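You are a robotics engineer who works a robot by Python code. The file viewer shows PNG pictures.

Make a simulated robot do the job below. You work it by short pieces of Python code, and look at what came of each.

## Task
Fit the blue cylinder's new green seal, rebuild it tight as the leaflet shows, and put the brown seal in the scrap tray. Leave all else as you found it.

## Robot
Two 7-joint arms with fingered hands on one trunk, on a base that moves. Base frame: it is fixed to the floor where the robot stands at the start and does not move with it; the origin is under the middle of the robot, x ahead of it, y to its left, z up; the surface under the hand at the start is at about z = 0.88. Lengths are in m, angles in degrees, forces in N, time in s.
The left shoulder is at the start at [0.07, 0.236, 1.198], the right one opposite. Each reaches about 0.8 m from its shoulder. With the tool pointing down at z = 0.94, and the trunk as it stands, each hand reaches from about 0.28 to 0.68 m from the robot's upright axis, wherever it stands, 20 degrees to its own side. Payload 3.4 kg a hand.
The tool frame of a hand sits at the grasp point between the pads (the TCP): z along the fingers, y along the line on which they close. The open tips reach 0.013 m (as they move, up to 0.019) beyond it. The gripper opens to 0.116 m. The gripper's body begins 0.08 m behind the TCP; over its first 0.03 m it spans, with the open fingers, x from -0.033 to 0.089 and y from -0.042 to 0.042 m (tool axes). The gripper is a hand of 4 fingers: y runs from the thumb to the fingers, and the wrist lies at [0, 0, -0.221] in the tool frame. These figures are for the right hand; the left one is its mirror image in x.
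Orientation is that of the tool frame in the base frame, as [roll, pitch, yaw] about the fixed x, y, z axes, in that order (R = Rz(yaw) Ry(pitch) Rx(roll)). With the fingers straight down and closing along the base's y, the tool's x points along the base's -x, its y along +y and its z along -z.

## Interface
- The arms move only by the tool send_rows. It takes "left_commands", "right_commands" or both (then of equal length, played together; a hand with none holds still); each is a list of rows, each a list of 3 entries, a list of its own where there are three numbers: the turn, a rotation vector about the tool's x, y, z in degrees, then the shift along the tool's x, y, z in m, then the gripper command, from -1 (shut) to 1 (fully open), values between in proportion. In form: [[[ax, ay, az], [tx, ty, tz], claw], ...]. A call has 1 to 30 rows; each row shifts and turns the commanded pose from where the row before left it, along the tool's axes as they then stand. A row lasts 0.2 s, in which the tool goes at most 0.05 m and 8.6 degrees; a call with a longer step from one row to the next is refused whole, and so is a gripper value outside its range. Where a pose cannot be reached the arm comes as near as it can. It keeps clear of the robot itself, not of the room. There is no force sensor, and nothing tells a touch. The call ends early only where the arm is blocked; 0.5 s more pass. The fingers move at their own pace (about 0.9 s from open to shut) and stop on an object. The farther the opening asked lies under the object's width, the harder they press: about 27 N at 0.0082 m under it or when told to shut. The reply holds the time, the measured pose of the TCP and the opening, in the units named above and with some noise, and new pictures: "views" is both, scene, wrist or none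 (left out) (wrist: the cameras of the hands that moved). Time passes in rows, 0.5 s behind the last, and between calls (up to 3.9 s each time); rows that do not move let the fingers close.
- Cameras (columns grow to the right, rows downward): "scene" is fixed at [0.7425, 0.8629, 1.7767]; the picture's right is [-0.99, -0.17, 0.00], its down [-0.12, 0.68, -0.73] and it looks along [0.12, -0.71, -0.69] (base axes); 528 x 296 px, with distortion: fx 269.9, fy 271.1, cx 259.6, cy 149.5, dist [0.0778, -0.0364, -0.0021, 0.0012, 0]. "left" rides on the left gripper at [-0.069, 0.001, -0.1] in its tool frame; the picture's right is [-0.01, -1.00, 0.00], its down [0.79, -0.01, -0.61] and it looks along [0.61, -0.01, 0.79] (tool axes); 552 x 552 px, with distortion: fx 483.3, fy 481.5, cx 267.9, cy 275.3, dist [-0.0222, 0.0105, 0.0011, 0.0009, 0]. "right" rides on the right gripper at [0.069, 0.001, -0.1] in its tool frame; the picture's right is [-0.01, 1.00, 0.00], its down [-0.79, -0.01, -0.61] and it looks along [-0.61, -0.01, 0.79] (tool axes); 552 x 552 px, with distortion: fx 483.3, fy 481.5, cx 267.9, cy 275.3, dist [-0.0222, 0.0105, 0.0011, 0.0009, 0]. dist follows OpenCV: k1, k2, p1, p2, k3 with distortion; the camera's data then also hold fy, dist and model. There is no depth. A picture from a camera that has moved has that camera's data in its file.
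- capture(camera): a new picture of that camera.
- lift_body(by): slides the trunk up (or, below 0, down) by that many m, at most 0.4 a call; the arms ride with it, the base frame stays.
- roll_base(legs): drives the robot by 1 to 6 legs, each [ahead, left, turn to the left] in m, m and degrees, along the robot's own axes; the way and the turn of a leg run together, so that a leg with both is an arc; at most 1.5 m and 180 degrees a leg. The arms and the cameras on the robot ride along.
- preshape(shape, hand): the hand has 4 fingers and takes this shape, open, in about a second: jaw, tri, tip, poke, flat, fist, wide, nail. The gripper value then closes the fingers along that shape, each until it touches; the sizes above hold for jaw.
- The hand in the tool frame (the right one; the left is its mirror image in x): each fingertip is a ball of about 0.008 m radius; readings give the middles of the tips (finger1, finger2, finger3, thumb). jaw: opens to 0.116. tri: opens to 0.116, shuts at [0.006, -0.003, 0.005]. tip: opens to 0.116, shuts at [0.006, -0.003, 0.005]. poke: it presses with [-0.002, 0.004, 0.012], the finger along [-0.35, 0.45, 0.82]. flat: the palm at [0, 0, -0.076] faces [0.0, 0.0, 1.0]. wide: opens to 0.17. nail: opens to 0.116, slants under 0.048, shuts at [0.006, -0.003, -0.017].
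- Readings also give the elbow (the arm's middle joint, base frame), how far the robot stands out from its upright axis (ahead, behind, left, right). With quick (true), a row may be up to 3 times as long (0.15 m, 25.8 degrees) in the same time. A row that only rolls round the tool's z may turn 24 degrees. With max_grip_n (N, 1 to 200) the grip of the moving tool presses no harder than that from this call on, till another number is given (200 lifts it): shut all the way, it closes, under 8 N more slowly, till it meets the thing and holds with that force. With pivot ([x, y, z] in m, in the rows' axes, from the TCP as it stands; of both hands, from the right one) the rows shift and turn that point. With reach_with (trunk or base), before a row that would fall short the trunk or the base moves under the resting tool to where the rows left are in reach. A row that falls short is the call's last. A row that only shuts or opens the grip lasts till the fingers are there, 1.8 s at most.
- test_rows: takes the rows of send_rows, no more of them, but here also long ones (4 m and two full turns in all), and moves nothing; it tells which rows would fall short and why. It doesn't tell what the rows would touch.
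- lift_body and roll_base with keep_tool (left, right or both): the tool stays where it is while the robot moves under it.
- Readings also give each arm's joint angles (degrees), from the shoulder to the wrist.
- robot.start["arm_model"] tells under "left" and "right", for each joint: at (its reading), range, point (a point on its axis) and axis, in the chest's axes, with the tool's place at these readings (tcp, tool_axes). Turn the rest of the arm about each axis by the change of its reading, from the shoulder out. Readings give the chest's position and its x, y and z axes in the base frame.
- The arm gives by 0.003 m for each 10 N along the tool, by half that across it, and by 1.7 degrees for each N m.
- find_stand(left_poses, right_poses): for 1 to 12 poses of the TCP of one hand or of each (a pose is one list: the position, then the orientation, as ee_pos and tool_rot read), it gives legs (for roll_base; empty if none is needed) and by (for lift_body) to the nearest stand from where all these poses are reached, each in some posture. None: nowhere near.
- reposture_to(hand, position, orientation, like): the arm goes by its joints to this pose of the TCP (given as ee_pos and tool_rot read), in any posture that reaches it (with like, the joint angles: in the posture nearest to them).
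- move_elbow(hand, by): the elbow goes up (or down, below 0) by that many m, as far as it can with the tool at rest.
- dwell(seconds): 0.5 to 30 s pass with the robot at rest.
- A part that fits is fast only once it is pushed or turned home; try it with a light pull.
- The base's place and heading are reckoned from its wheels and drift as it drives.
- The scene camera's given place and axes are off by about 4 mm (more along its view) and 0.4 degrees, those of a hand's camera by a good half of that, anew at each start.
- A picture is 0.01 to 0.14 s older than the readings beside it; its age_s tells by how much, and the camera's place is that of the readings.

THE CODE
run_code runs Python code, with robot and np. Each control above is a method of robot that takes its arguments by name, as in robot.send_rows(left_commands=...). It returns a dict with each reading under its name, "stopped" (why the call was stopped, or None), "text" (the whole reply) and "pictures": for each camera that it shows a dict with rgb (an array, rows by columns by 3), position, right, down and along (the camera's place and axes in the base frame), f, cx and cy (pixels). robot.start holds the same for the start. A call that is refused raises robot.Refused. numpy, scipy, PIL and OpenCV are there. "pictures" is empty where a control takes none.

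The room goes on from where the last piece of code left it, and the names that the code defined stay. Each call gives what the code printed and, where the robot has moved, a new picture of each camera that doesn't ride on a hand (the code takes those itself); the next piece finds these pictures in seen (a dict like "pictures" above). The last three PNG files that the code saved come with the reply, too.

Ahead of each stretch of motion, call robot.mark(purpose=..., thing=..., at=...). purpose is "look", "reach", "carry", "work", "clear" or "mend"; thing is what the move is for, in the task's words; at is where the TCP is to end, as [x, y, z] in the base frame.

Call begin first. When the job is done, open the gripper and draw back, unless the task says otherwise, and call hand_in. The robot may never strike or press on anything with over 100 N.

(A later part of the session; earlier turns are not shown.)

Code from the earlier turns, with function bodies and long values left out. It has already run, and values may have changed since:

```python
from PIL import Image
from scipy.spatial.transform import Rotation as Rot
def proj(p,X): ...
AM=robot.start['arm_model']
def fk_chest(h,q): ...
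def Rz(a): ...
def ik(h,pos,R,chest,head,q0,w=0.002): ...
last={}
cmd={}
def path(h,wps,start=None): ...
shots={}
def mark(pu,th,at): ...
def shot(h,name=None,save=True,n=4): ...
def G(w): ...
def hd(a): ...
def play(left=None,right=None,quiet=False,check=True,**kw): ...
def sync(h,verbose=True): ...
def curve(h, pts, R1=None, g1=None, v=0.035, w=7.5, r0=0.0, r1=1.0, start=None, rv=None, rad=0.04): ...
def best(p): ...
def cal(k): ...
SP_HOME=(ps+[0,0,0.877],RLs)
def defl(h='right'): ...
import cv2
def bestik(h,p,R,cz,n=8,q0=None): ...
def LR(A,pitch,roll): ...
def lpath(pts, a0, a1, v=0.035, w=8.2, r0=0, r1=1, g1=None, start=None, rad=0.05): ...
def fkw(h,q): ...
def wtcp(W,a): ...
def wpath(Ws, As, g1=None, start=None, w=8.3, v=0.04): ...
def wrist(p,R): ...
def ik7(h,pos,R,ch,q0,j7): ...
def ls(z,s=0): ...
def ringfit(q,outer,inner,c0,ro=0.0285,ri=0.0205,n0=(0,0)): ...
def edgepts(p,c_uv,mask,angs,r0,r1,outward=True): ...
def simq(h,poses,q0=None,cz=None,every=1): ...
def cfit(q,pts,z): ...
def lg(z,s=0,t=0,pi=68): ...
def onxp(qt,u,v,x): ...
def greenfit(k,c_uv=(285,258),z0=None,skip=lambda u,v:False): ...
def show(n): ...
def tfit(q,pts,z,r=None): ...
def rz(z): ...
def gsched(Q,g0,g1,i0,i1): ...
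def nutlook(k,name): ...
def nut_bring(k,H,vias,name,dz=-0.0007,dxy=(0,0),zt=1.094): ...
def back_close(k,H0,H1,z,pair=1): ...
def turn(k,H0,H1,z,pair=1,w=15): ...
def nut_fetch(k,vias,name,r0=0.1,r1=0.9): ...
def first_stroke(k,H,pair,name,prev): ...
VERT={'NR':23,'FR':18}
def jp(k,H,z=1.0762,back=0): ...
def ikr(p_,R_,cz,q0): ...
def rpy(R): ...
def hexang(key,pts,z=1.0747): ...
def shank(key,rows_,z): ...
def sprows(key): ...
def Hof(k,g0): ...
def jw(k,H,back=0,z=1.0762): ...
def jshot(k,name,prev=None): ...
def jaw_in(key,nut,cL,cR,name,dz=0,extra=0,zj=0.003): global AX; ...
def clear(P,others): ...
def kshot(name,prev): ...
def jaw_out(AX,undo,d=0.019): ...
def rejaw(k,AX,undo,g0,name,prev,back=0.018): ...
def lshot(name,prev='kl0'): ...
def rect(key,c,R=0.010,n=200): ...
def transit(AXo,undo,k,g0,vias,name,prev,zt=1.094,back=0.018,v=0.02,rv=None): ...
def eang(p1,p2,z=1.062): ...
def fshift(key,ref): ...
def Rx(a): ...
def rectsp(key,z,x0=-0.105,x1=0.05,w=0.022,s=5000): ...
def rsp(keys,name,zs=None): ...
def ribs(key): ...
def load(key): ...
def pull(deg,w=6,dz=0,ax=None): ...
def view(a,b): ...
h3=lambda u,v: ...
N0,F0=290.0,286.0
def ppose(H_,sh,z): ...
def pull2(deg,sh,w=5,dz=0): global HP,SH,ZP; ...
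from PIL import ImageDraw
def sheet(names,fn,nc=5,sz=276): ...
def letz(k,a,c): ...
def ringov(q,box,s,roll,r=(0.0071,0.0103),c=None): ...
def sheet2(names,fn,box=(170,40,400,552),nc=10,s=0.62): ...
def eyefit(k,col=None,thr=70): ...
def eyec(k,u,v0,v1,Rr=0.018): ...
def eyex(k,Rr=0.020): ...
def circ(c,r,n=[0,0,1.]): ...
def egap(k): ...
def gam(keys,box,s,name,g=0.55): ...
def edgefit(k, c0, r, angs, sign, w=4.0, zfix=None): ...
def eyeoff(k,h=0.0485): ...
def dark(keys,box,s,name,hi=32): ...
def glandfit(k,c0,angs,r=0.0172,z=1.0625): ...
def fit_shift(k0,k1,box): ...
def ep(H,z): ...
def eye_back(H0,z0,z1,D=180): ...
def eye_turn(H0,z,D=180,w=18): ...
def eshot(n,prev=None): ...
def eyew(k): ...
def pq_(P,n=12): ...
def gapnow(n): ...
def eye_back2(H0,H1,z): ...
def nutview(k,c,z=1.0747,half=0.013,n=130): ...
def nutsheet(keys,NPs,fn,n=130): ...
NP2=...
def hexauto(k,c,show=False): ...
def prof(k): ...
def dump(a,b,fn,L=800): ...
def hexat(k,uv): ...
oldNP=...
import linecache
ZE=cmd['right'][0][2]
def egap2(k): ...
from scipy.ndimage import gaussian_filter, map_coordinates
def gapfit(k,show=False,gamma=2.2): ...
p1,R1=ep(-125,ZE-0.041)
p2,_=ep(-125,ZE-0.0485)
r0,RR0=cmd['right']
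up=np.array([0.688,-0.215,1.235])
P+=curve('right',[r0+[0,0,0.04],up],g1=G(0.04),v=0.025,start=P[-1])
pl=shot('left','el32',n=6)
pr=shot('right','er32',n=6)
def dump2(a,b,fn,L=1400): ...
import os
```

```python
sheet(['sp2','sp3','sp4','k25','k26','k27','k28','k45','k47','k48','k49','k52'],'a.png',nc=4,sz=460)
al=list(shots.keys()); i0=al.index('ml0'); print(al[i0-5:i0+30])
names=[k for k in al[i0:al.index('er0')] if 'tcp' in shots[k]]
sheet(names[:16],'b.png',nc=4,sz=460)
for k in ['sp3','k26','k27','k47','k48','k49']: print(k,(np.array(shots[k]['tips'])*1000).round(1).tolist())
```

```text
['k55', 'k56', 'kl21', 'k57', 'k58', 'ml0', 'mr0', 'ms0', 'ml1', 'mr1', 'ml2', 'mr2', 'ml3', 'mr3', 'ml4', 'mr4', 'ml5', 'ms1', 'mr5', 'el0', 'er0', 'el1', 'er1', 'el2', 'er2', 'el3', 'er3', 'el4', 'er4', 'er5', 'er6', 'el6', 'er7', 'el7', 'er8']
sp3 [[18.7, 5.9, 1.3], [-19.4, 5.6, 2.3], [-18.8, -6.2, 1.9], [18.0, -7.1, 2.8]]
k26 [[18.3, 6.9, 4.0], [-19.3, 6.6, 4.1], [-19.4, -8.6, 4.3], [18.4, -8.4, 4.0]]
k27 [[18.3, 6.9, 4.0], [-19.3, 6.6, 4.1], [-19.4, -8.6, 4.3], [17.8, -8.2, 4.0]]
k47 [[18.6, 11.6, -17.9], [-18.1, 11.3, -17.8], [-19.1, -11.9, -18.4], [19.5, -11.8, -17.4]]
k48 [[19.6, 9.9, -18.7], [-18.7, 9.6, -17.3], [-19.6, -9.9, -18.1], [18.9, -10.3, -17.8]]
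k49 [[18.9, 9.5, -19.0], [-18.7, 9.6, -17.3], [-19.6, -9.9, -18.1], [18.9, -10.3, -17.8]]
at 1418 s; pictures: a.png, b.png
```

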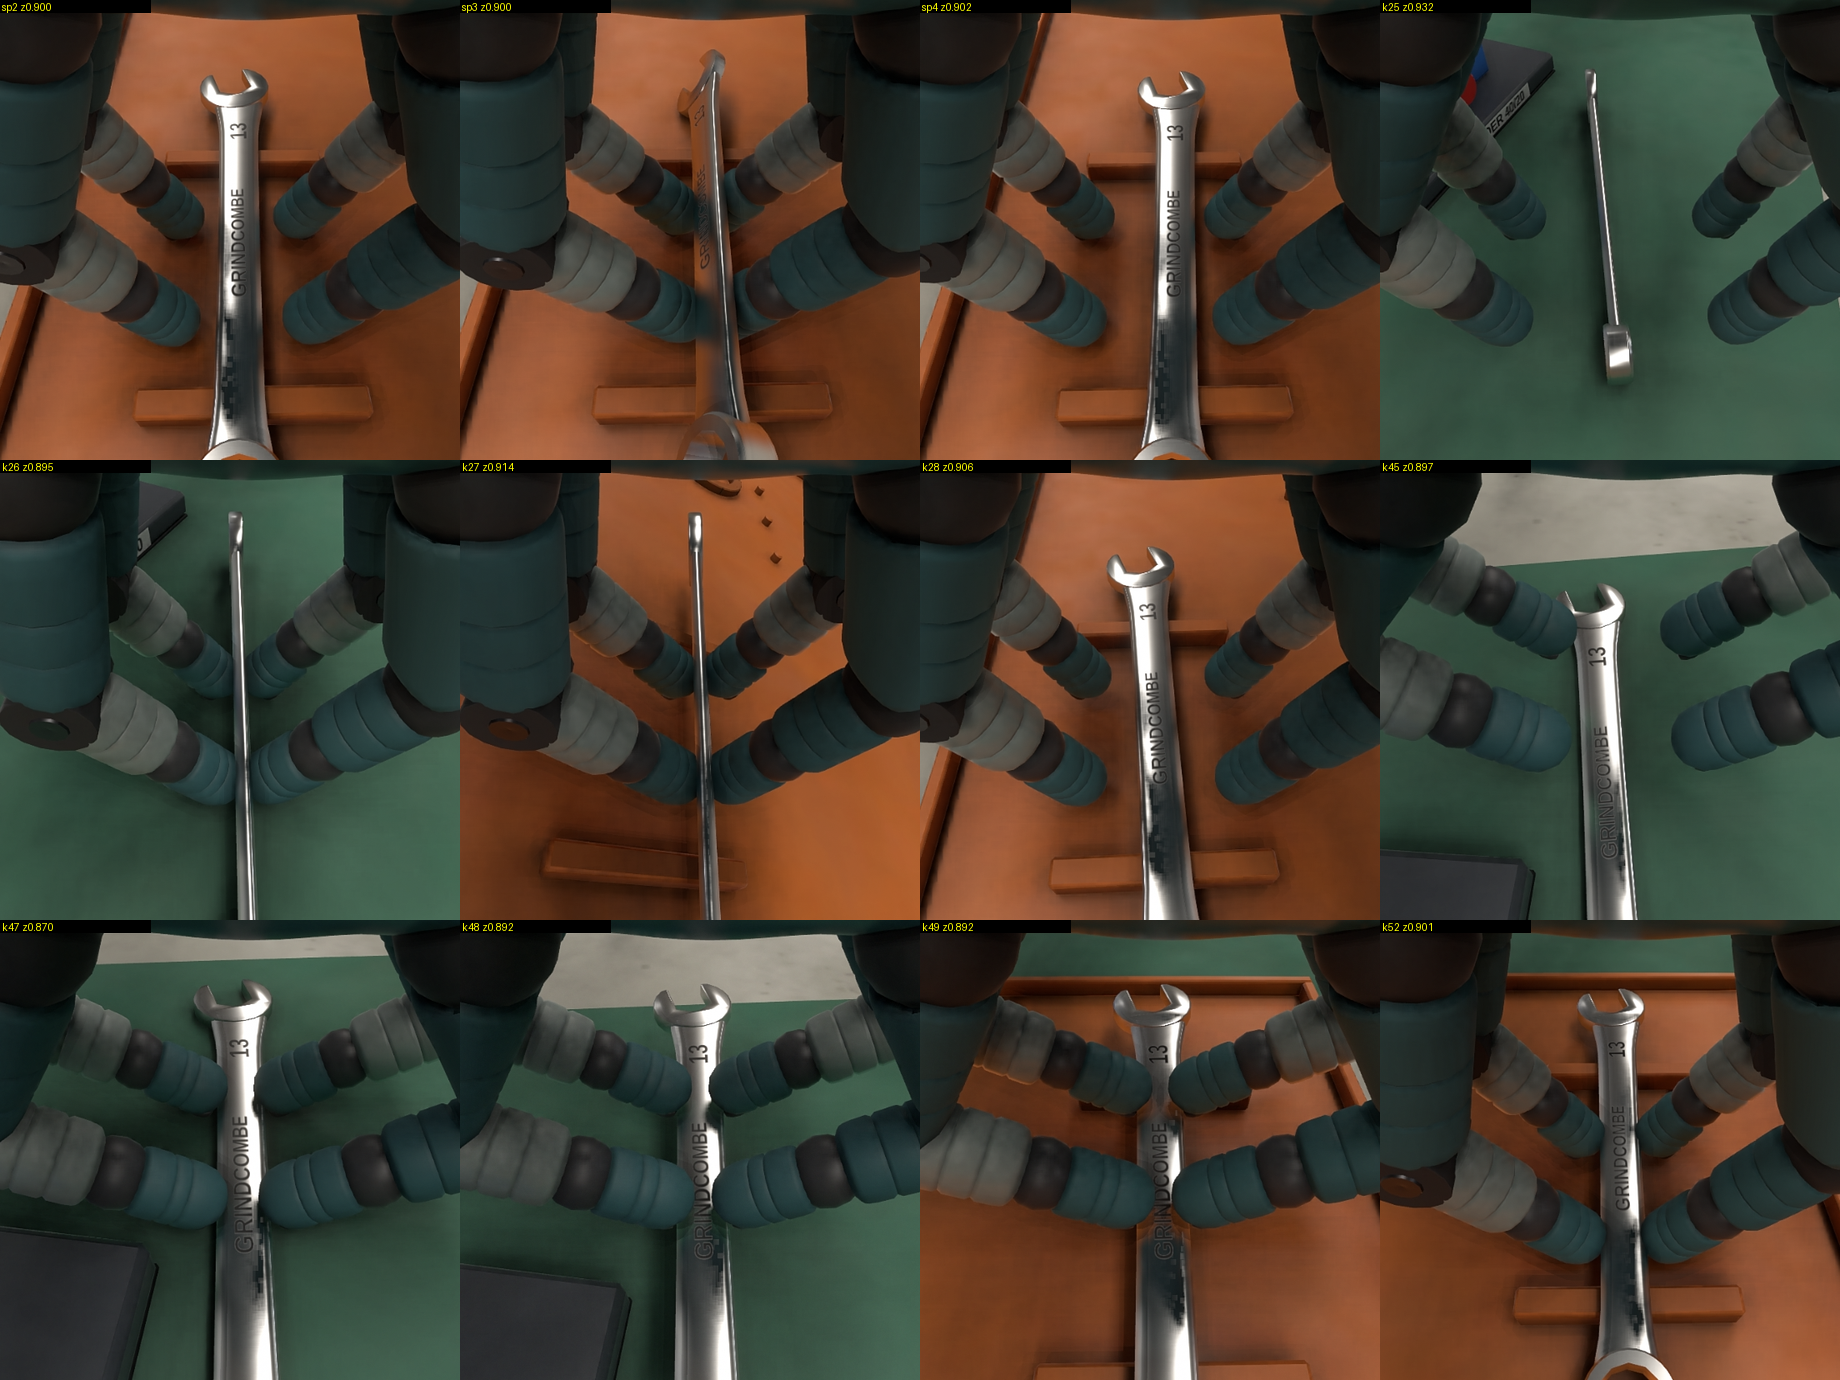

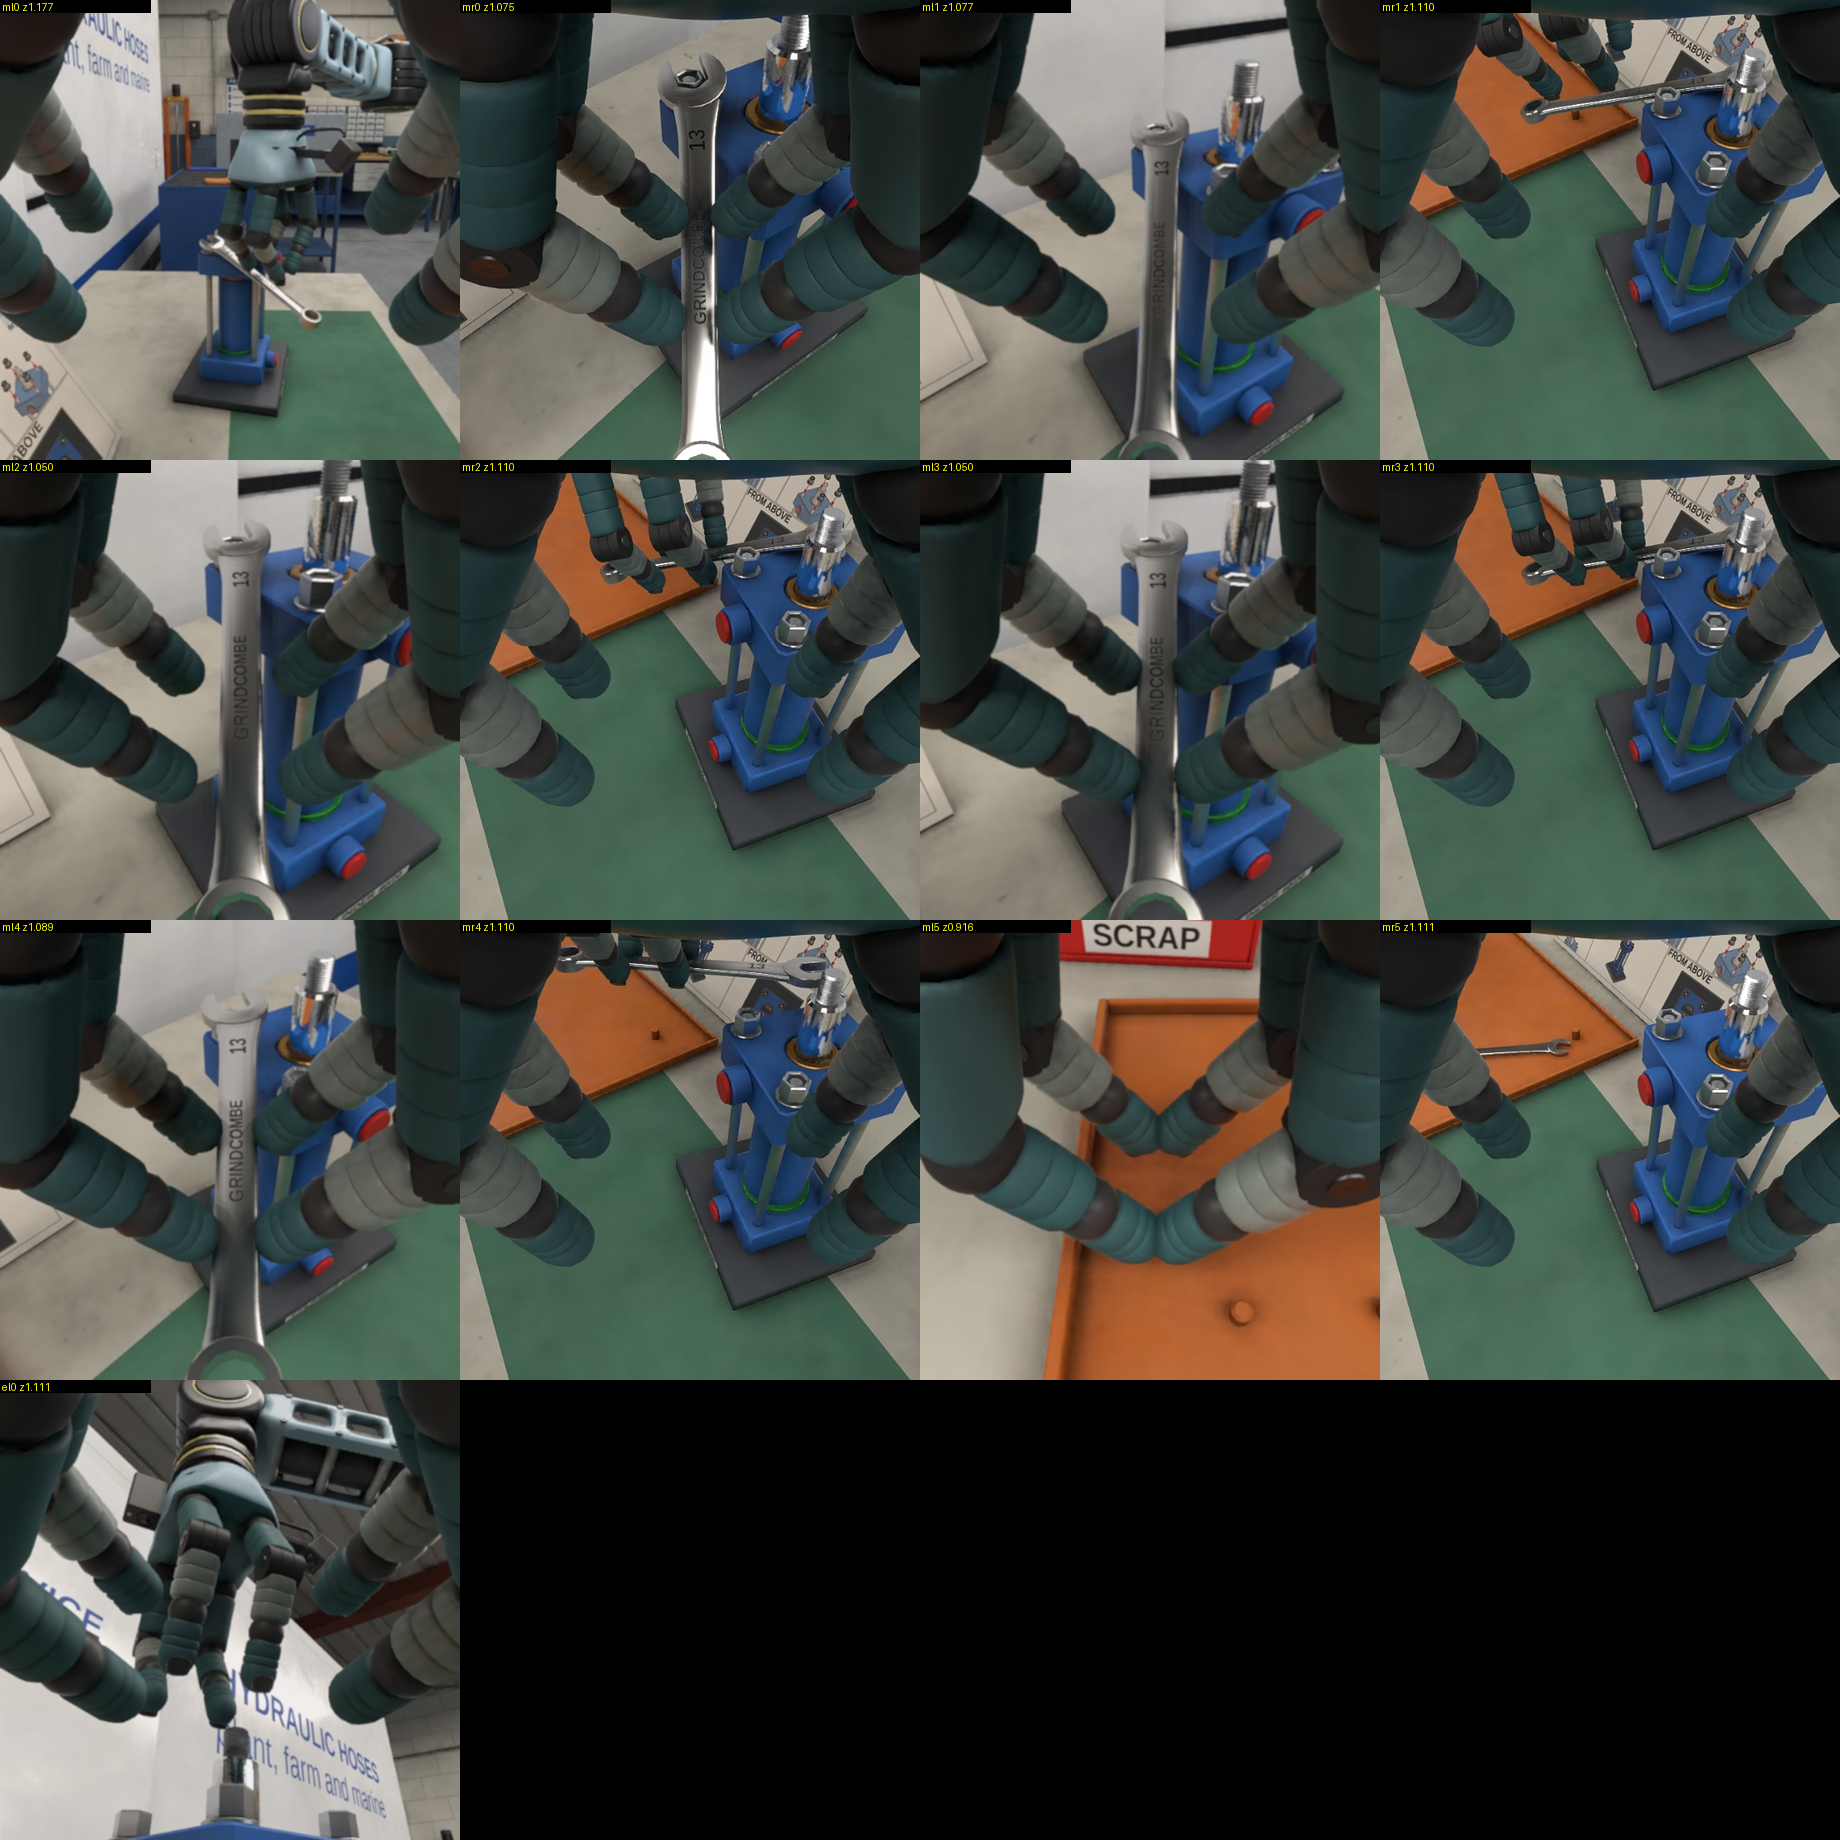

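```python
def nutcrop(k,c,half=22,s=9):
    p=shots[k]
    if 'aim' not in p: p['aim']=p['cmd']
    uv=proj(cal(k),np.r_[c[:2],1.0747])[0]
    M=np.array([[1/s,0,uv[0]-half],[0,1/s,uv[1]-half]],np.float32)
    im=cv2.warpAffine(p['rgb'],M,(2*half*s,2*half*s),flags=cv2.INTER_CUBIC|cv2.WARP_INVERSE_MAP)
    return (255*(im/255.)**0.7).astype(np.uint8)
def nearest(k):
    p=shots[k]
    if 'aim' not in p: p['aim']=p['cmd']
    t,R=best(p); j=t+R@np.array([-0.090,0.003,0])
    cand=[(n+' old',v) for n,v in oldNP.items()]+[(n,v) for n,v in NP2.items()]
    return min(cand,key=lambda v:np.linalg.norm((v[1]-j)[:2]))
names=['r74','r75','r76','r81','r82','r84','r103','r104','k11','k17','k18','k22','k31','k42','k53','k55']
names=[k for k in names if k in shots]
W=Image.new('RGB',(4*396,4*396)); d=ImageDraw.Draw(W)
for i,k in enumerate(names):
    n,c=nearest(k); W.paste(Image.fromarray(nutcrop(k,c)),((i%4)*396,(i//4)*396)); d.text(((i%4)*396+3,(i//4)*396+3),k+' '+n,fill='yellow')
W.save('a.png')
```

```text
at 1418 s; pictures: a.png
```

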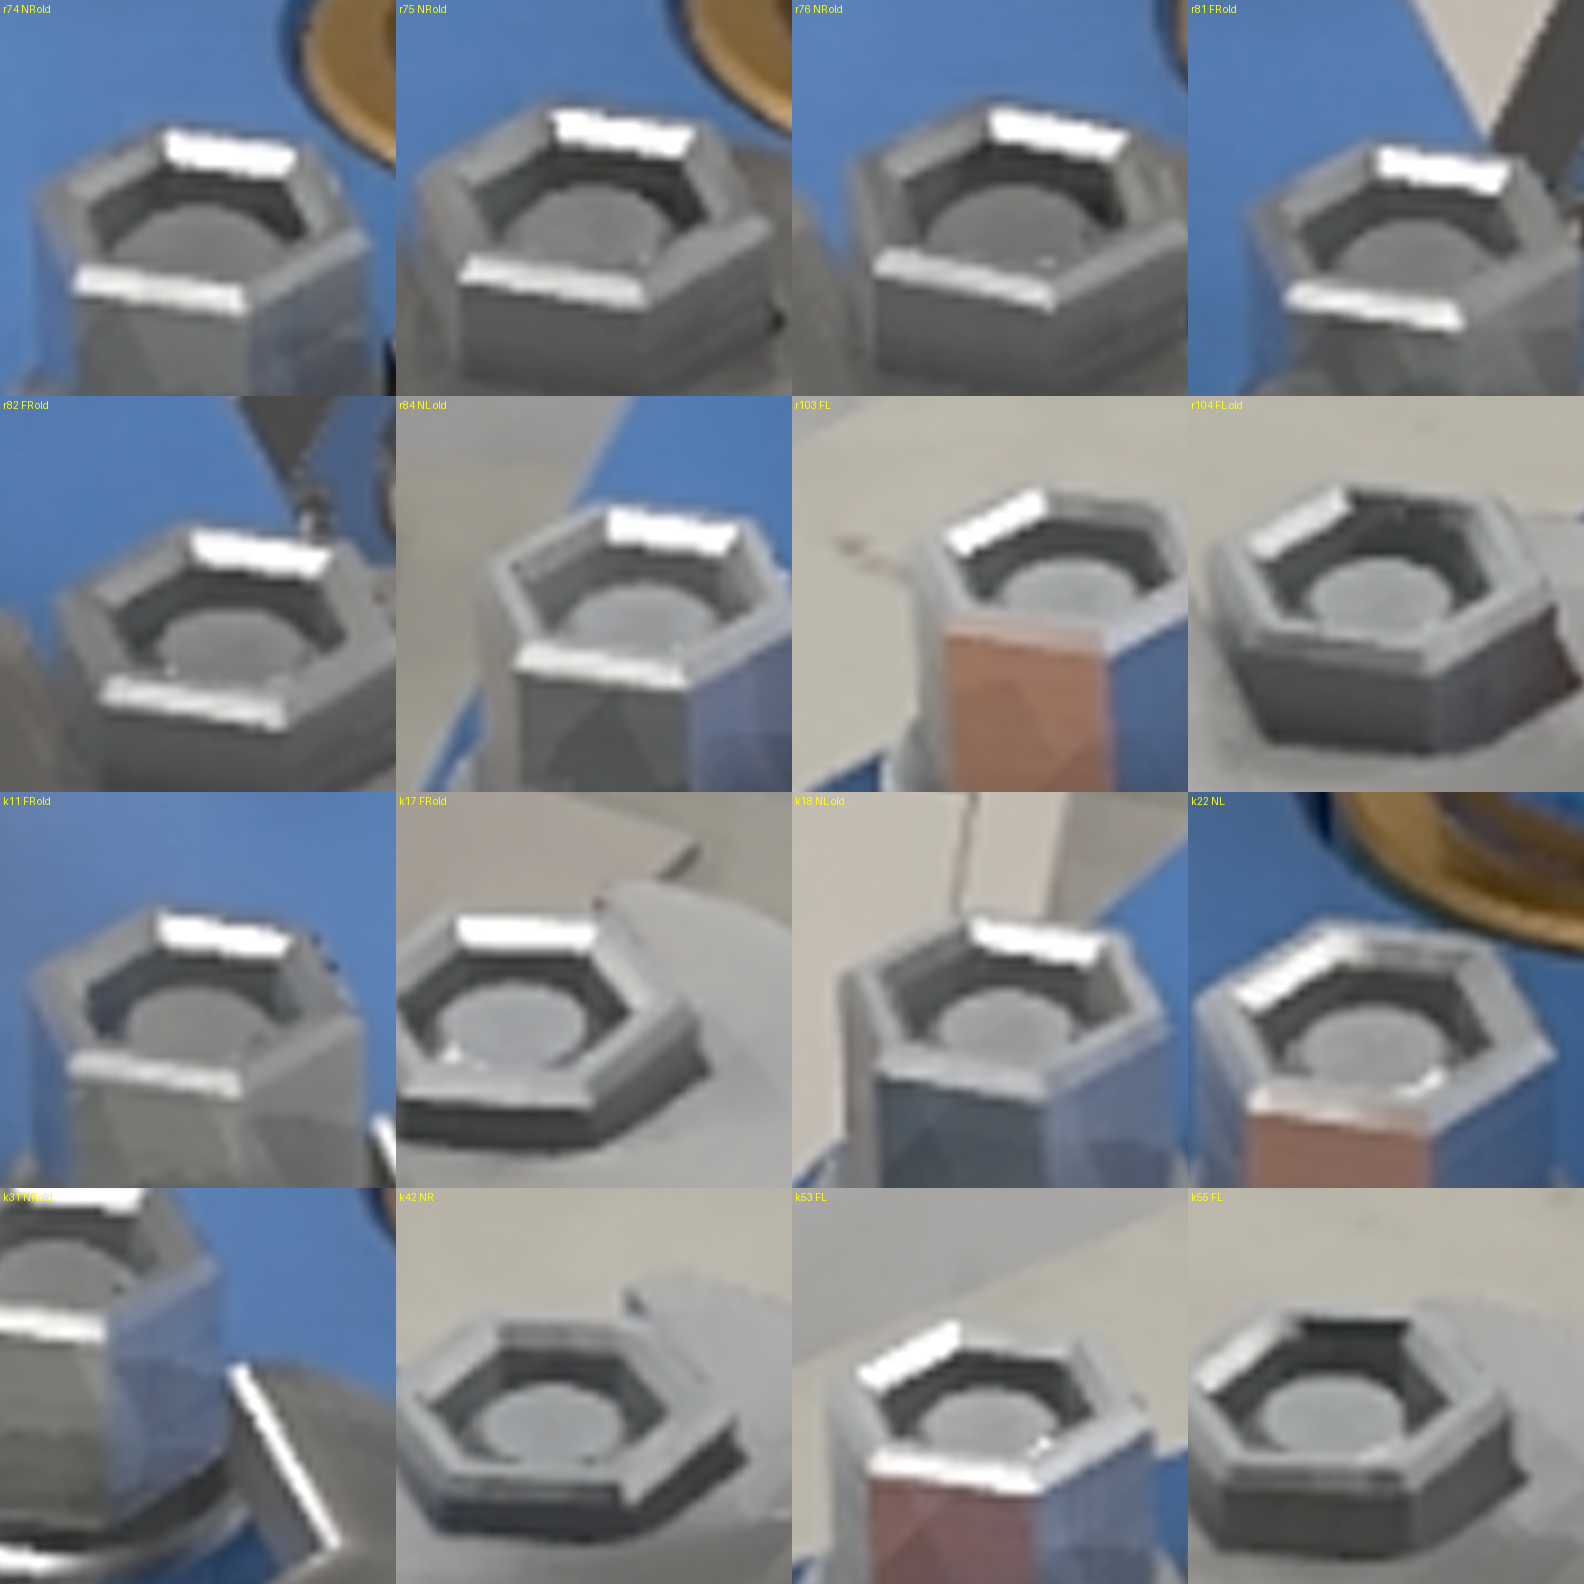

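```python
from scipy.optimize import minimize
def studfit(k,c,ang=None,ret=False):
    p=shots[k]
    if 'aim' not in p: p['aim']=p['cmd']
    q=cal(k); g=np.sqrt(p['rgb'].astype(float).mean(2)); g=gaussian_filter(g,0.5)
    az=np.degrees(np.arctan2(*(c[:2]-q['position'][:2])[::-1])); f=hd(az); r_=hd(az-90)
    def samp(X): uv=proj(q,X.reshape(-1,3)); return map_coordinates(g,[uv[:,1],uv[:,0]],order=1).reshape(X.shape[:-1])
    def hexs(x,rs=(0.0064,),e=0.0003):
        cc=np.array([c[0]+x[0]*1e-3,c[1]+x[1]*1e-3,1.0747]); t=np.linspace(-0.4,0.4,9); X=[]
        for r in rs:
            for i in range(6):
                n=hd(x[2]+30+60*i); tt_=hd(x[2]+120+60*i); b=cc+r*n+t[:,None]*r*tt_; X.append([b+e*n,b-e*n])
        S=samp(np.array(X)); return np.sqrt(np.abs((S[:,0]-S[:,1]).mean(1))+1e-3).sum()
    a0=hexauto(k,c)[0] if ang is None else ang
    bs=max(((hexs([dx,dy,a0],(0.0064,0.0052)),dx,dy) for dx in np.arange(-3.5,3.6,0.5) for dy in np.arange(-3.5,3.6,0.5)))
    s=minimize(lambda x:-hexs(x,(0.0064,0.0052)),[bs[1],bs[2],a0],method='Nelder-Mead',options=dict(initial_simplex=np.array([bs[1],bs[2],a0])+np.array([[0,0,0],[.3,0,0],[0,.3,0],[0,0,3]]),xatol=0.01,fatol=1e-4))
    cc=np.array([c[0]+s.x[0]*1e-3,c[1]+s.x[1]*1e-3,1.0747])
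    n=220; ss=np.linspace(-0.009,0.009,n); X=cc+ss[None,:,None]*r_-ss[:,None,None]*f
    uv=proj(q,X.reshape(-1,3)).reshape(n,n,2).astype(np.float32); im=cv2.remap(p['rgb'],uv[...,0],uv[...,1],cv2.INTER_CUBIC)
    d=cc-q['position']; tn=np.hypot(d[0],d[1])/-d[2]
    # stud: far arc
    th=np.radians(np.linspace(-55,55,23))
    def arc(x,rs=0.0029):
        ctr=cc+x[0]*1e-3*r_+x[1]*1e-3*f; N=np.cos(th)[:,None]*f+np.sin(th)[:,None]*r_
        return (samp(ctr+(rs-0.0003)*N)-samp(ctr+(rs+0.0003)*N)).mean()
    bs=max(((arc([dx,dy]),dx,dy) for dx in np.arange(-0.9,1,0.3) for dy in np.arange(-3,0.1,0.2)))
    s2=minimize(lambda x:-arc(x),bs[1:],method='Nelder-Mead',options=dict(xatol=0.005,initial_simplex=np.array(bs[1:])+np.array([[0,0],[.2,0],[0,.2]])))
    return im,s.x[2]%60,s2.x,tn,cc
L_=[('r74',oldNP['NR']),('r81',oldNP['FR']),('r84',oldNP['NL']),('r103',oldNP['FL']),('r75',oldNP['NR']),('r82',oldNP['FR']),('r104',oldNP['FL']),
    ('j1',oldNP['FR']),('k1',oldNP['FR']),('k4',oldNP['FR']),('k11',oldNP['FR']),('k12',oldNP['FR']),('k18',oldNP['NL']),('k19',oldNP['NL']),('k21',NP2['NL']),('k22',NP2['NL']),('k31',NP2['NR']),('k32',NP2['NR']),('k53',NP2['FL']),('k54',NP2['FL']),('k58',NP2['FL'])]
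W=Image.new('RGB',(7*220,3*220)); d=ImageDraw.Draw(W)
for i,(k,c) in enumerate(L_):
    im,a,x,tn,cc=studfit(k,c); W.paste(Image.fromarray((255*(im/255.)**0.7).astype(np.uint8)),((i%7)*220,(i//7)*220)); X0,Y0=(i%7)*220+110,(i//7)*220+110; sc=220/18
    d.ellipse([X0+(x[0]-2.9)*sc,Y0+(-x[1]-2.9)*sc,X0+(x[0]+2.9)*sc,Y0+(-x[1]+2.9)*sc],outline='red'); d.ellipse([X0-7.39*sc,Y0-7.39*sc,X0+7.39*sc,Y0+7.39*sc],outline='cyan')
    d.text((X0-108,Y0-108),k,fill='yellow'); print(k,'ang %.1f'%a,'stud',x.round(2),'tan %.2f'%tn,'depth %.2f'%(-x[1]/tn))
W.save('a.png')
```

```text
r74 ang 2.5 stud [ 0.64 -0.32] tan 1.68 depth 0.19
r81 ang 59.9 stud [-1.01 -1.67] tan 1.68 depth 1.00
r84 ang 6.3 stud [-0.11 -1.16] tan 1.68 depth 0.69
r103 ang 1.6 stud [-0.75 -1.65] tan 1.81 depth 0.91
r75 ang 2.3 stud [-0.52 -0.57] tan 1.57 depth 0.36
r82 ang 4.7 stud [-0.78 -1.07] tan 1.55 depth 0.69
r104 ang 2.8 stud [-0.7  -1.66] tan 1.58 depth 1.05
j1 ang 42.7 stud [ 0.5  -0.87] tan 1.70 depth 0.51
k1 ang 38.3 stud [ 0.78 -1.4 ] tan 1.67 depth 0.84
k4 ang 25.3 stud [ 0.94 -1.19] tan 1.64 depth 0.73
k11 ang 17.8 stud [ 0.93 -1.33] tan 1.65 depth 0.81
k12 ang 24.2 stud [-1.12 -0.19] tan 1.49 depth 0.13
k18 ang 17.5 stud [ 0.35 -1.32] tan 1.66 depth 0.79
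k19 ang 12.8 stud [ 0.48 -0.75] tan 1.48 depth 0.51
k21 ang 16.0 stud [-0.75 -0.66] tan 1.44 depth 0.46
k22 ang 19.0 stud [-0.94 -1.51] tan 1.45 depth 1.04
k31 ang 18.2 stud [ 0.43 -0.36] tan 1.70 depth 0.21
k32 ang 22.2 stud [-1.15 -0.47] tan 1.54 depth 0.30
k53 ang 14.0 stud [-0.8  -0.45] tan 1.73 depth 0.26
k54 ang 17.4 stud [-0.72 -0.55] tan 1.56 depth 0.35
k58 ang 13.4 stud [-1.06 -1.49] tan 1.58 depth 0.94
at 1418 s; pictures: a.png
```

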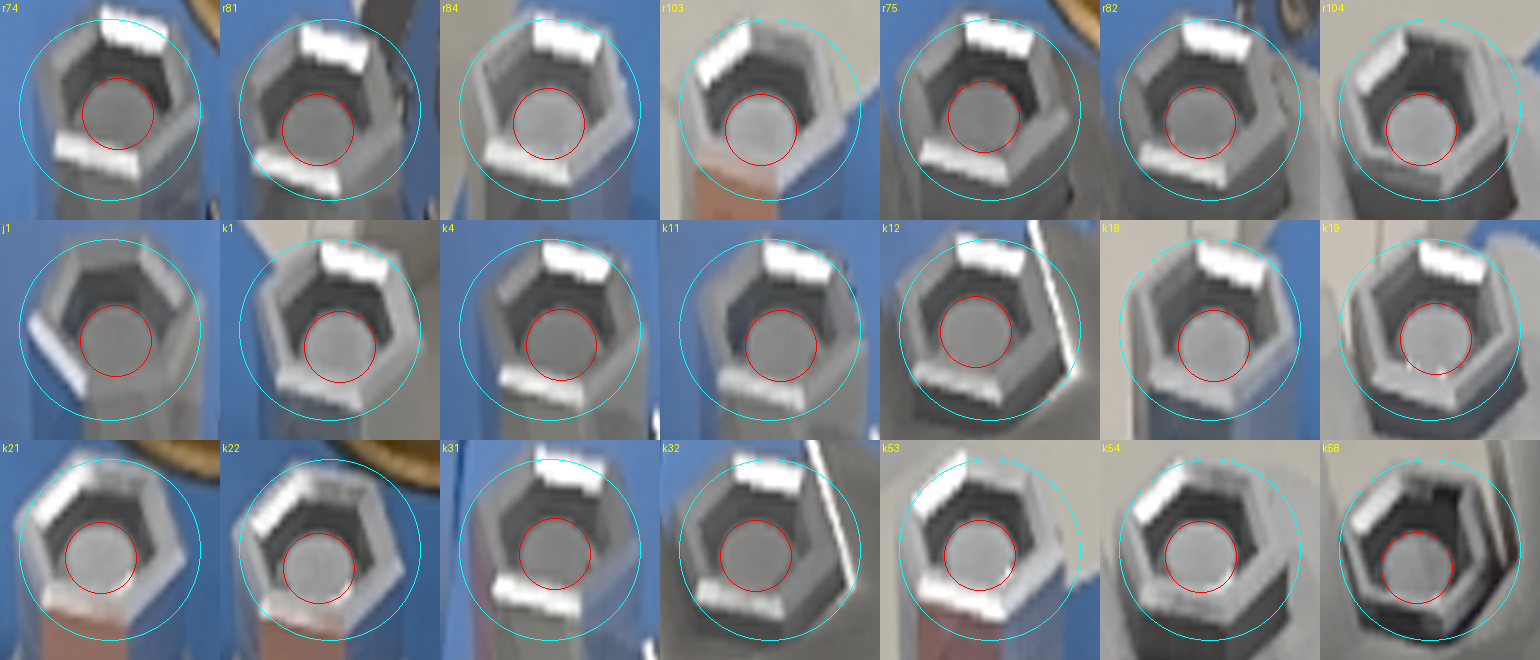

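```python
rows=[]
for k in ['r75','r76','r77','r78','r79','r80','r82','r83','r85','r104','r105','k2','k3','k5','k6','k7','k8','k9','k10','k12','k13','k14','k15','k16','k17','k19','k32','k33','k34','k35','k36','k37','k38','k39','k40','k41','k42','k54','k55','k56','k57']:
    p=shots[k]; c=p['cmd']; e=c[1].T@(p['tcp']-c[0])*1000; r=Rot.from_matrix(c[1].T@p['R']).as_rotvec(degrees=True); L=load(k)
    rows.append((L[0],e[1],r[2],r[0])); print(k,L[0],round(L[1],1),round(L[2],1),e.round(1),r.round(1),[round(t[1]*1000,1) for t in p['tips']])
rows=np.array(rows)
for j,n in ((1,'y mm'),(2,'rz'),(3,'rx')): print(n,np.polyfit(rows[:,0]/1000,rows[:,j],1).round(3))
gam(['l6','l7','el4','el27','el28f'],(190,300,350,420),2,'a.png',g=0.6)
```

```text
r75 -330 -3.0 0.0 [ 1.  -0.9  0.9] [ 0.2 -0.  -0.1] [11.4, 13.2, -13.3, -12.4]
r76 -1287 -10.5 -1.5 [ 0.1  2.5 -1. ] [ 0.1 -0.   0.2] [13.9, 13.2, -12.5, -10.7]
r77 -2420 -18.0 -5.0 [ 0.   1.5 -1.3] [-0.2  0.1  0. ] [15.7, 14.5, -12.5, -8.5]
r78 -2398 -17.0 -6.0 [0.3 1.8 0.7] [-0.1  0.1  0.1] [14.9, 14.5, -12.5, -9.8]
r79 -2112 -14.0 -6.5 [ 0.8  1.4 -1.1] [-0.1 -0.1  0.2] [14.9, 14.5, -12.5, -9.8]
r80 44 -2.0 3.0 [ 0.6 -0.   0.9] [-0.2 -0.3  0.1] [12.2, 12.1, -12.5, -12.4]
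r82 66 -1.0 2.0 [-0.4  0.4  0.8] [0.1 0.1 0.2] [12.2, 12.1, -12.5, -13.3]
r83 -671 -4.5 -2.0 [ 1.5  1.3 -1.5] [ 0.  -0.1 -0.1] [13.0, 12.4, -13.5, -13.0]
r85 -99 -2.5 2.0 [ 1.3  0.8 -0.7] [0.1 0.2 0.2] [12.4, 12.4, -13.5, -11.9]
r104 22 1.0 -1.0 [ 0.2 -0.6  1.1] [ 0.1 -0.1  0.1] [11.3, 13.5, -11.9, -12.8]
r105 -1837 -11.5 -6.5 [ 0.2 -0.3 -0.1] [-0.1  0.   0. ] [14.7, 14.8, -11.0, -10.7]
k2 22 -3.0 4.0 [ 0.6 -1.3 -0.1] [-0.1  0.2  0.1] [11.5, 11.9, -13.7, -12.1]
k3 418 1.0 3.5 [-0.8 -1.9  0. ] [-0.1  0.2 -0. ] [11.5, 11.9, -13.7, -12.9]
k5 -33 -1.5 1.5 [ 0.5 -0.1  1.6] [-0.   0.2  0.1] [11.5, 11.9, -13.4, -12.9]
k6 737 3.5 4.0 [-0.9 -1.  -0.4] [ 0.2  0.1 -0. ] [11.0, 12.1, -14.1, -12.9]
k7 1056 6.0 4.5 [-0.7 -2.4 -0.4] [ 0.  -0.  -0.1] [9.3, 12.1, -14.1, -14.1]
k8 1276 8.0 4.5 [-0.1 -3.2  0.2] [-0.2 -0.1 -0.1] [9.3, 11.9, -14.1, -14.1]
k9 1232 8.0 4.0 [-1.5 -3.2 -0.2] [ 0.   0.1 -0. ] [9.3, 11.9, -14.1, -14.1]
k10 1287 8.5 4.0 [-0.4 -4.5  0.6] [-0.1  0.4 -0.2] [9.3, 11.9, -14.1, -14.1]
k12 -341 -3.5 0.5 [ 0.3 -0.4 -0.3] [-0.2  0.1  0.1] [11.6, 11.2, -12.9, -12.5]
k13 1683 10.5 6.0 [ 0.9 -3.6 -0.5] [ 0.3 -0.1 -0.1] [10.1, 11.3, -14.1, -14.5]
k14 1881 11.5 7.0 [ 0.8 -5.   0.9] [ 0.3 -0.2 -0.3] [8.9, 11.3, -14.1, -14.5]
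k15 1793 11.5 6.0 [-0.2 -4.9  0.9] [ 0.1 -0.  -0.2] [8.9, 11.8, -14.1, -16.1]
k16 1958 13.0 6.0 [ 0.9 -6.  -0. ] [-0.  -0.1 -0.3] [8.9, 11.8, -14.1, -16.1]
k17 2233 15.5 6.0 [-1.5 -7.1 -0.6] [-0.   0.  -0.3] [8.9, 11.8, -14.1, -17.2]
k19 -132 -2.0 1.0 [ 0.4 -1.3 -0.2] [-0.1  0.2 -0.1] [11.8, 11.8, -13.3, -12.0]
k32 11 0.5 -0.5 [-0.4  0.4 -0.2] [-0.1 -0.2 -0.1] [12.0, 11.7, -13.5, -13.1]
k33 33 -0.5 1.0 [-0.3  0.2  0.2] [-0.   0.2  0.3] [12.0, 12.8, -13.5, -13.0]
k34 88 0.0 1.0 [-0.8  0.9 -0.4] [ 0.1  0.2 -0.3] [12.0, 12.8, -13.5, -13.0]
k35 363 2.5 1.0 [ 0.  -0.6 -0.4] [ 0.3  0.1 -0. ] [12.0, 12.8, -13.5, -14.4]
k36 836 6.0 2.0 [ 0.5 -2.1  1. ] [-0.1  0.1  0.2] [10.6, 12.1, -13.5, -13.5]
k37 1320 10.0 2.5 [-0.5 -3.1  2.1] [ 0.2  0.3 -0. ] [10.3, 12.1, -13.5, -14.5]
k38 1419 10.5 3.0 [-0.1 -3.4  0.8] [ 0.2  0.3 -0. ] [10.3, 12.1, -13.5, -14.9]
k39 1683 12.5 3.5 [-0.4 -2.  -0.3] [ 0.2 -0.  -0.1] [10.3, 11.8, -14.3, -16.0]
k40 2112 16.0 4.0 [-0.2 -3.3  0. ] [ 0.1  0.1 -0.2] [8.5, 11.8, -14.3, -17.0]
k41 2882 21.0 6.5 [ 0.4 -1.9  0.4] [ 0.2  0.2 -0. ] [7.3, 10.5, -15.1, -17.8]
k42 2992 22.0 6.5 [-1.4 -4.6 -0.8] [ 0.4  0.3 -0.1] [7.3, 10.5, -15.1, -17.8]
k54 0 0.0 0.0 [-0.1  0.5 -1. ] [0.2 0.1 0. ] [12.6, 13.1, -13.0, -13.3]
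k55 2893 21.5 6.0 [-2.  -4.4  0.2] [ 0.2 -0.1 -0.2] [7.7, 10.8, -15.0, -18.1]
k56 3883 26.5 11.0 [-1.3 -3.1  0.3] [ 0.1 -0.2 -0.2] [11.9, 11.0, -17.5, -19.7]
k57 1133 5.5 6.0 [0.8 1.2 0.3] [-0.1  0.  -0.1] [12.6, 11.8, -14.5, -16.2]
y mm [-1.271 -0.749]
rz [-0.066  0.001]
rx [0.054 0.012]
at 1418 s; pictures: a.png
```

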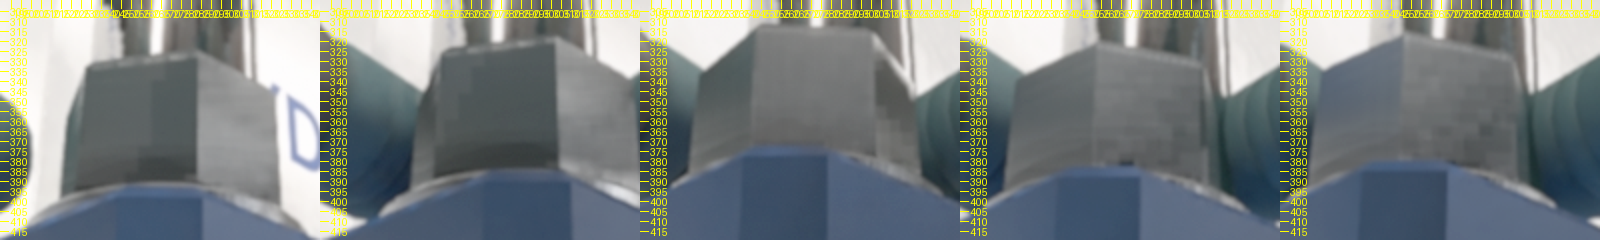

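```python
for h in ('left','right'):
    print(h,AM[h]['range']); q=np.array(last[h+'_joint angles']); pts=fk_chest(h,q)[2]; print(pts.round(3)); print(np.linalg.norm(pts[3]-pts[1]),np.linalg.norm(pts[5]-pts[3]))
print(last['chest position'],last['left_joint angles'],last['right_joint angles'],SP_HOME)
```

```text
left [[-66.0, 170.0], [-23.0, 147.0], [-147.0, 147.0], [2.0, 144.0], [-164.0, 164.0], [-115.0, 115.0], [-172.0, 172.0]]
[[ 0.067  0.17   0.   ]
 [ 0.067  0.237  0.   ]
 [ 0.102  0.273 -0.065]
 [ 0.206  0.335 -0.216]
 [ 0.277  0.263 -0.216]
 [ 0.392  0.098 -0.17 ]
 [ 0.424  0.053 -0.17 ]]
0.27497681551561776 0.3048888685420251
right [[-66.0, 170.0], [-23.0, 147.0], [-147.0, 147.0], [2.0, 144.0], [-164.0, 164.0], [-115.0, 115.0], [-172.0, 172.0]]
[[ 0.067 -0.168  0.   ]
 [ 0.067 -0.235  0.   ]
 [ 0.137 -0.272  0.022]
 [ 0.312 -0.334  0.077]
 [ 0.4   -0.298  0.11 ]
 [ 0.553 -0.174  0.172]
 [ 0.553 -0.174  0.117]]
0.2750084053505273 0.3048843117671458
[0.2287, 0.1454, 1.2863] [28.6, 25.6, -51.6, 106.3, -141.5, 12.8, 90.1] [106.6, 27.1, -85.2, 64.3, 98.4, -107.2, 53.1] (array([0.89226388, 0.42904773, 0.877     ]), array([[ 0.94297093, -0.3328751 ,  0.        ],
       [-0.3328751 , -0.94297093,  0.        ],
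       [ 0.        ,  0.        , -1.        ]]))
at 1418 s; pictures: none, as the robot has not moved
```

```python
CH=np.array([0.2290,0.1455,0]); HEAD=-20.9
rng=np.random.default_rng(0)
def FRm(h,gam_,s):
    x=hd(gam_)*(1 if h=='right' else -1); z=hd(gam_+90*s); return np.stack([x,np.cross(z,x),z],1)
def fpose(h,nut,gam_,s,L=0.118,z=1.0705):
    R=FRm(h,gam_,s); return NP2[nut]+L*hd(gam_)+[0,0,z]-0.004*R[:,2],R
def margin(h,q):
    lo,hi=np.array(AM[h]['range']).T; return np.minimum(q-lo,hi-q).min()
def ikm(h,p,R,cz,seeds=None,n=6):
    lo,hi=np.array(AM[h]['range']).T; out=[]
    S=([] if seeds is None else [np.array(x,float) for x in seeds])+[lo+(hi-lo)*rng.uniform(.2,.8,7) for _ in range(n)]
    for q0 in S:
        q,e,ea=ik(h,p,R,CH+[0,0,cz],HEAD,q0)
        if e<0.0005 and ea<0.3: out.append((margin(h,q),q))
    return max(out,key=lambda x:x[0]) if out else (None,None)
def wd(h,p,R,cz):
    sh=CH+[0,0,cz]+Rz(HEAD)@[0.067,0.236 if h=='left' else -0.236,0]; return np.linalg.norm(p-0.221*R[:,2]-sh)
import time; t0=time.time()
for h,cases in (('left',[('FR',1,(250,225,200)),('NR',1,(230,190,150)),('NL',1,(200,170,140)),('NL',-1,(60,40,20)),('FL',-1,(100,70,45))]),('right',[('FR',1,(300,270,240)),('NR',1,(260,230,200)),('NL',-1,(150,120,90)),('FL',-1,(105,80,55))])):
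    for nut,s,gs in cases:
        for g_ in gs:
            p,R=fpose(h,nut,g_,s); row=[]
            for cz in (1.16,1.29):
                m,q=ikm(h,p,R,cz,n=4); row.append('%.2f d%.3f '%(cz,wd(h,p,R,cz))+('--' if q is None else 'm%2d %s'%(m,q.round().astype(int).tolist())))
            print(h,nut,s,g_,' | '.join(row))
print(time.time()-t0)
sheet([k for k in ['l29','l30','l31','l32','l33','l34','l35','l36'] if k in shots],'a.png',nc=4,sz=400)
```

```text
left FR 1 250 1.16 d0.624 -- | 1.29 d0.656 --
left FR 1 225 1.16 d0.519 -- | 1.29 d0.556 --
left FR 1 200 1.16 d0.443 m23 [66, 1, -84, 92, -17, -40, 81] | 1.29 d0.486 m 3 [12, -19, -43, 77, 15, -10, -20]
left NR 1 230 1.16 d0.502 -- | 1.29 d0.541 --
left NR 1 190 1.16 d0.381 m30 [45, 8, -69, 109, -3, -33, 46] | 1.29 d0.431 m26 [20, 3, -61, 95, -2, -12, 20]
left NR 1 150 1.16 d0.429 m48 [59, 25, -69, 96, -39, 37, 105] | 1.29 d0.473 m45 [59, 23, -88, 82, -10, 39, 68]
left NL 1 200 1.16 d0.364 m30 [53, 14, -77, 114, -16, -44, 67] | 1.29 d0.416 m35 [33, 13, -76, 100, -45, -28, 78]
left NL 1 170 1.16 d0.365 m30 [38, 25, -52, 114, 83, -28, -32] | 1.29 d0.416 m44 [24, 22, -53, 100, -71, 27, 105]
left NL 1 140 1.16 d0.460 m55 [72, 33, -81, 86, -14, 56, 88] | 1.29 d0.501 m48 [54, 25, -75, 72, -25, 64, 77]
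left NL -1 60 1.16 d0.350 m26 [27, 12, -50, 117, -36, -61, -128] | 1.29 d0.403 m40 [38, 24, -76, 103, -47, -64, -91]
left NL -1 40 1.16 d0.376 m33 [52, 33, -65, 111, -14, -40, -110] | 1.29 d0.426 m47 [33, 27, -61, 97, -46, -27, -93]
left NL -1 20 1.16 d0.441 m51 [80, 35, -93, 92, -51, -12, -47] | 1.29 d0.485 m43 [37, 21, -51, 78, -50, 9, -89]
left FL -1 100 1.16 d0.478 m 2 [109, -21, -123, 80, 45, -112, -53] | 1.29 d0.518 m 3 [26, -20, -58, 64, -77, -91, -95]
left FL -1 70 1.16 d0.405 m24 [39, 6, -57, 103, 139, 71, 62] | 1.29 d0.452 m32 [33, 9, -66, 89, -54, -65, -95]
left FL -1 45 1.16 d0.420 m45 [53, 24, -62, 99, -16, -40, -112] | 1.29 d0.466 m41 [37, 18, -59, 85, -47, -27, -93]
right FR 1 300 1.16 d0.519 m62 [54, 50, -45, 64, -30, 46, -85] | 1.29 d0.556 m41 [46, 37, -39, 44, -30, 56, -104]
right FR 1 270 1.16 d0.390 m37 [56, 77, -68, 107, -56, -12, -44] | 1.29 d0.439 m50 [7, 44, -14, 93, -44, 9, -92]
right FR 1 240 1.16 d0.297 m13 [47, 74, -64, 130, -20, -63, -85] | 1.29 d0.358 m28 [42, 66, -79, 115, -43, -65, -67]
right NR 1 260 1.16 d0.297 m14 [83, 89, -102, 130, -34, -35, -64] | 1.29 d0.358 m28 [-15, 41, -4, 115, -39, -9, -103]
right NR 1 230 1.16 d0.234 -- | 1.29 d0.308 m16 [-18, 30, -19, 127, 117, 52, 79]
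right NR 1 200 1.16 d0.293 m12 [3, 2, -36, 131, 96, 89, 48] | 1.29 d0.355 m12 [5, 21, -48, 116, -74, -102, -103]
right NL -1 150 1.16 d0.347 m26 [48, 75, -61, 118, -7, 41, 81] | 1.29 d0.401 m40 [0, 35, -10, 104, 122, -65, -84]
right NL -1 120 1.16 d0.261 m 5 [16, 58, -34, 138, 29, -16, 29] | 1.29 d0.329 m21 [15, 57, -54, 122, 77, 9, -33]
right NL -1 90 1.16 d0.286 m11 [-2, -3, -33, 133, -17, -43, 10] | 1.29 d0.349 m26 [-4, 15, -40, 118, -49, -27, 56]
right FL -1 105 1.16 d0.306 m15 [4, 2, -16, 128, 30, -45, -19] | 1.29 d0.366 m30 [4, 28, -33, 113, 4, -11, 22]
right FL -1 80 1.16 d0.355 m27 [37, 21, -55, 116, -29, -62, 61] | 1.29 d0.408 m41 [25, 21, -59, 102, -52, -50, 81]
right FL -1 55 1.16 d0.453 m21 [43, -1, -55, 89, -48, -78, 66] | 1.29 d0.495 m17 [29, -5, -52, 74, -68, -66, 83]
61.095184564590454
at 1418 s; pictures: a.png
```

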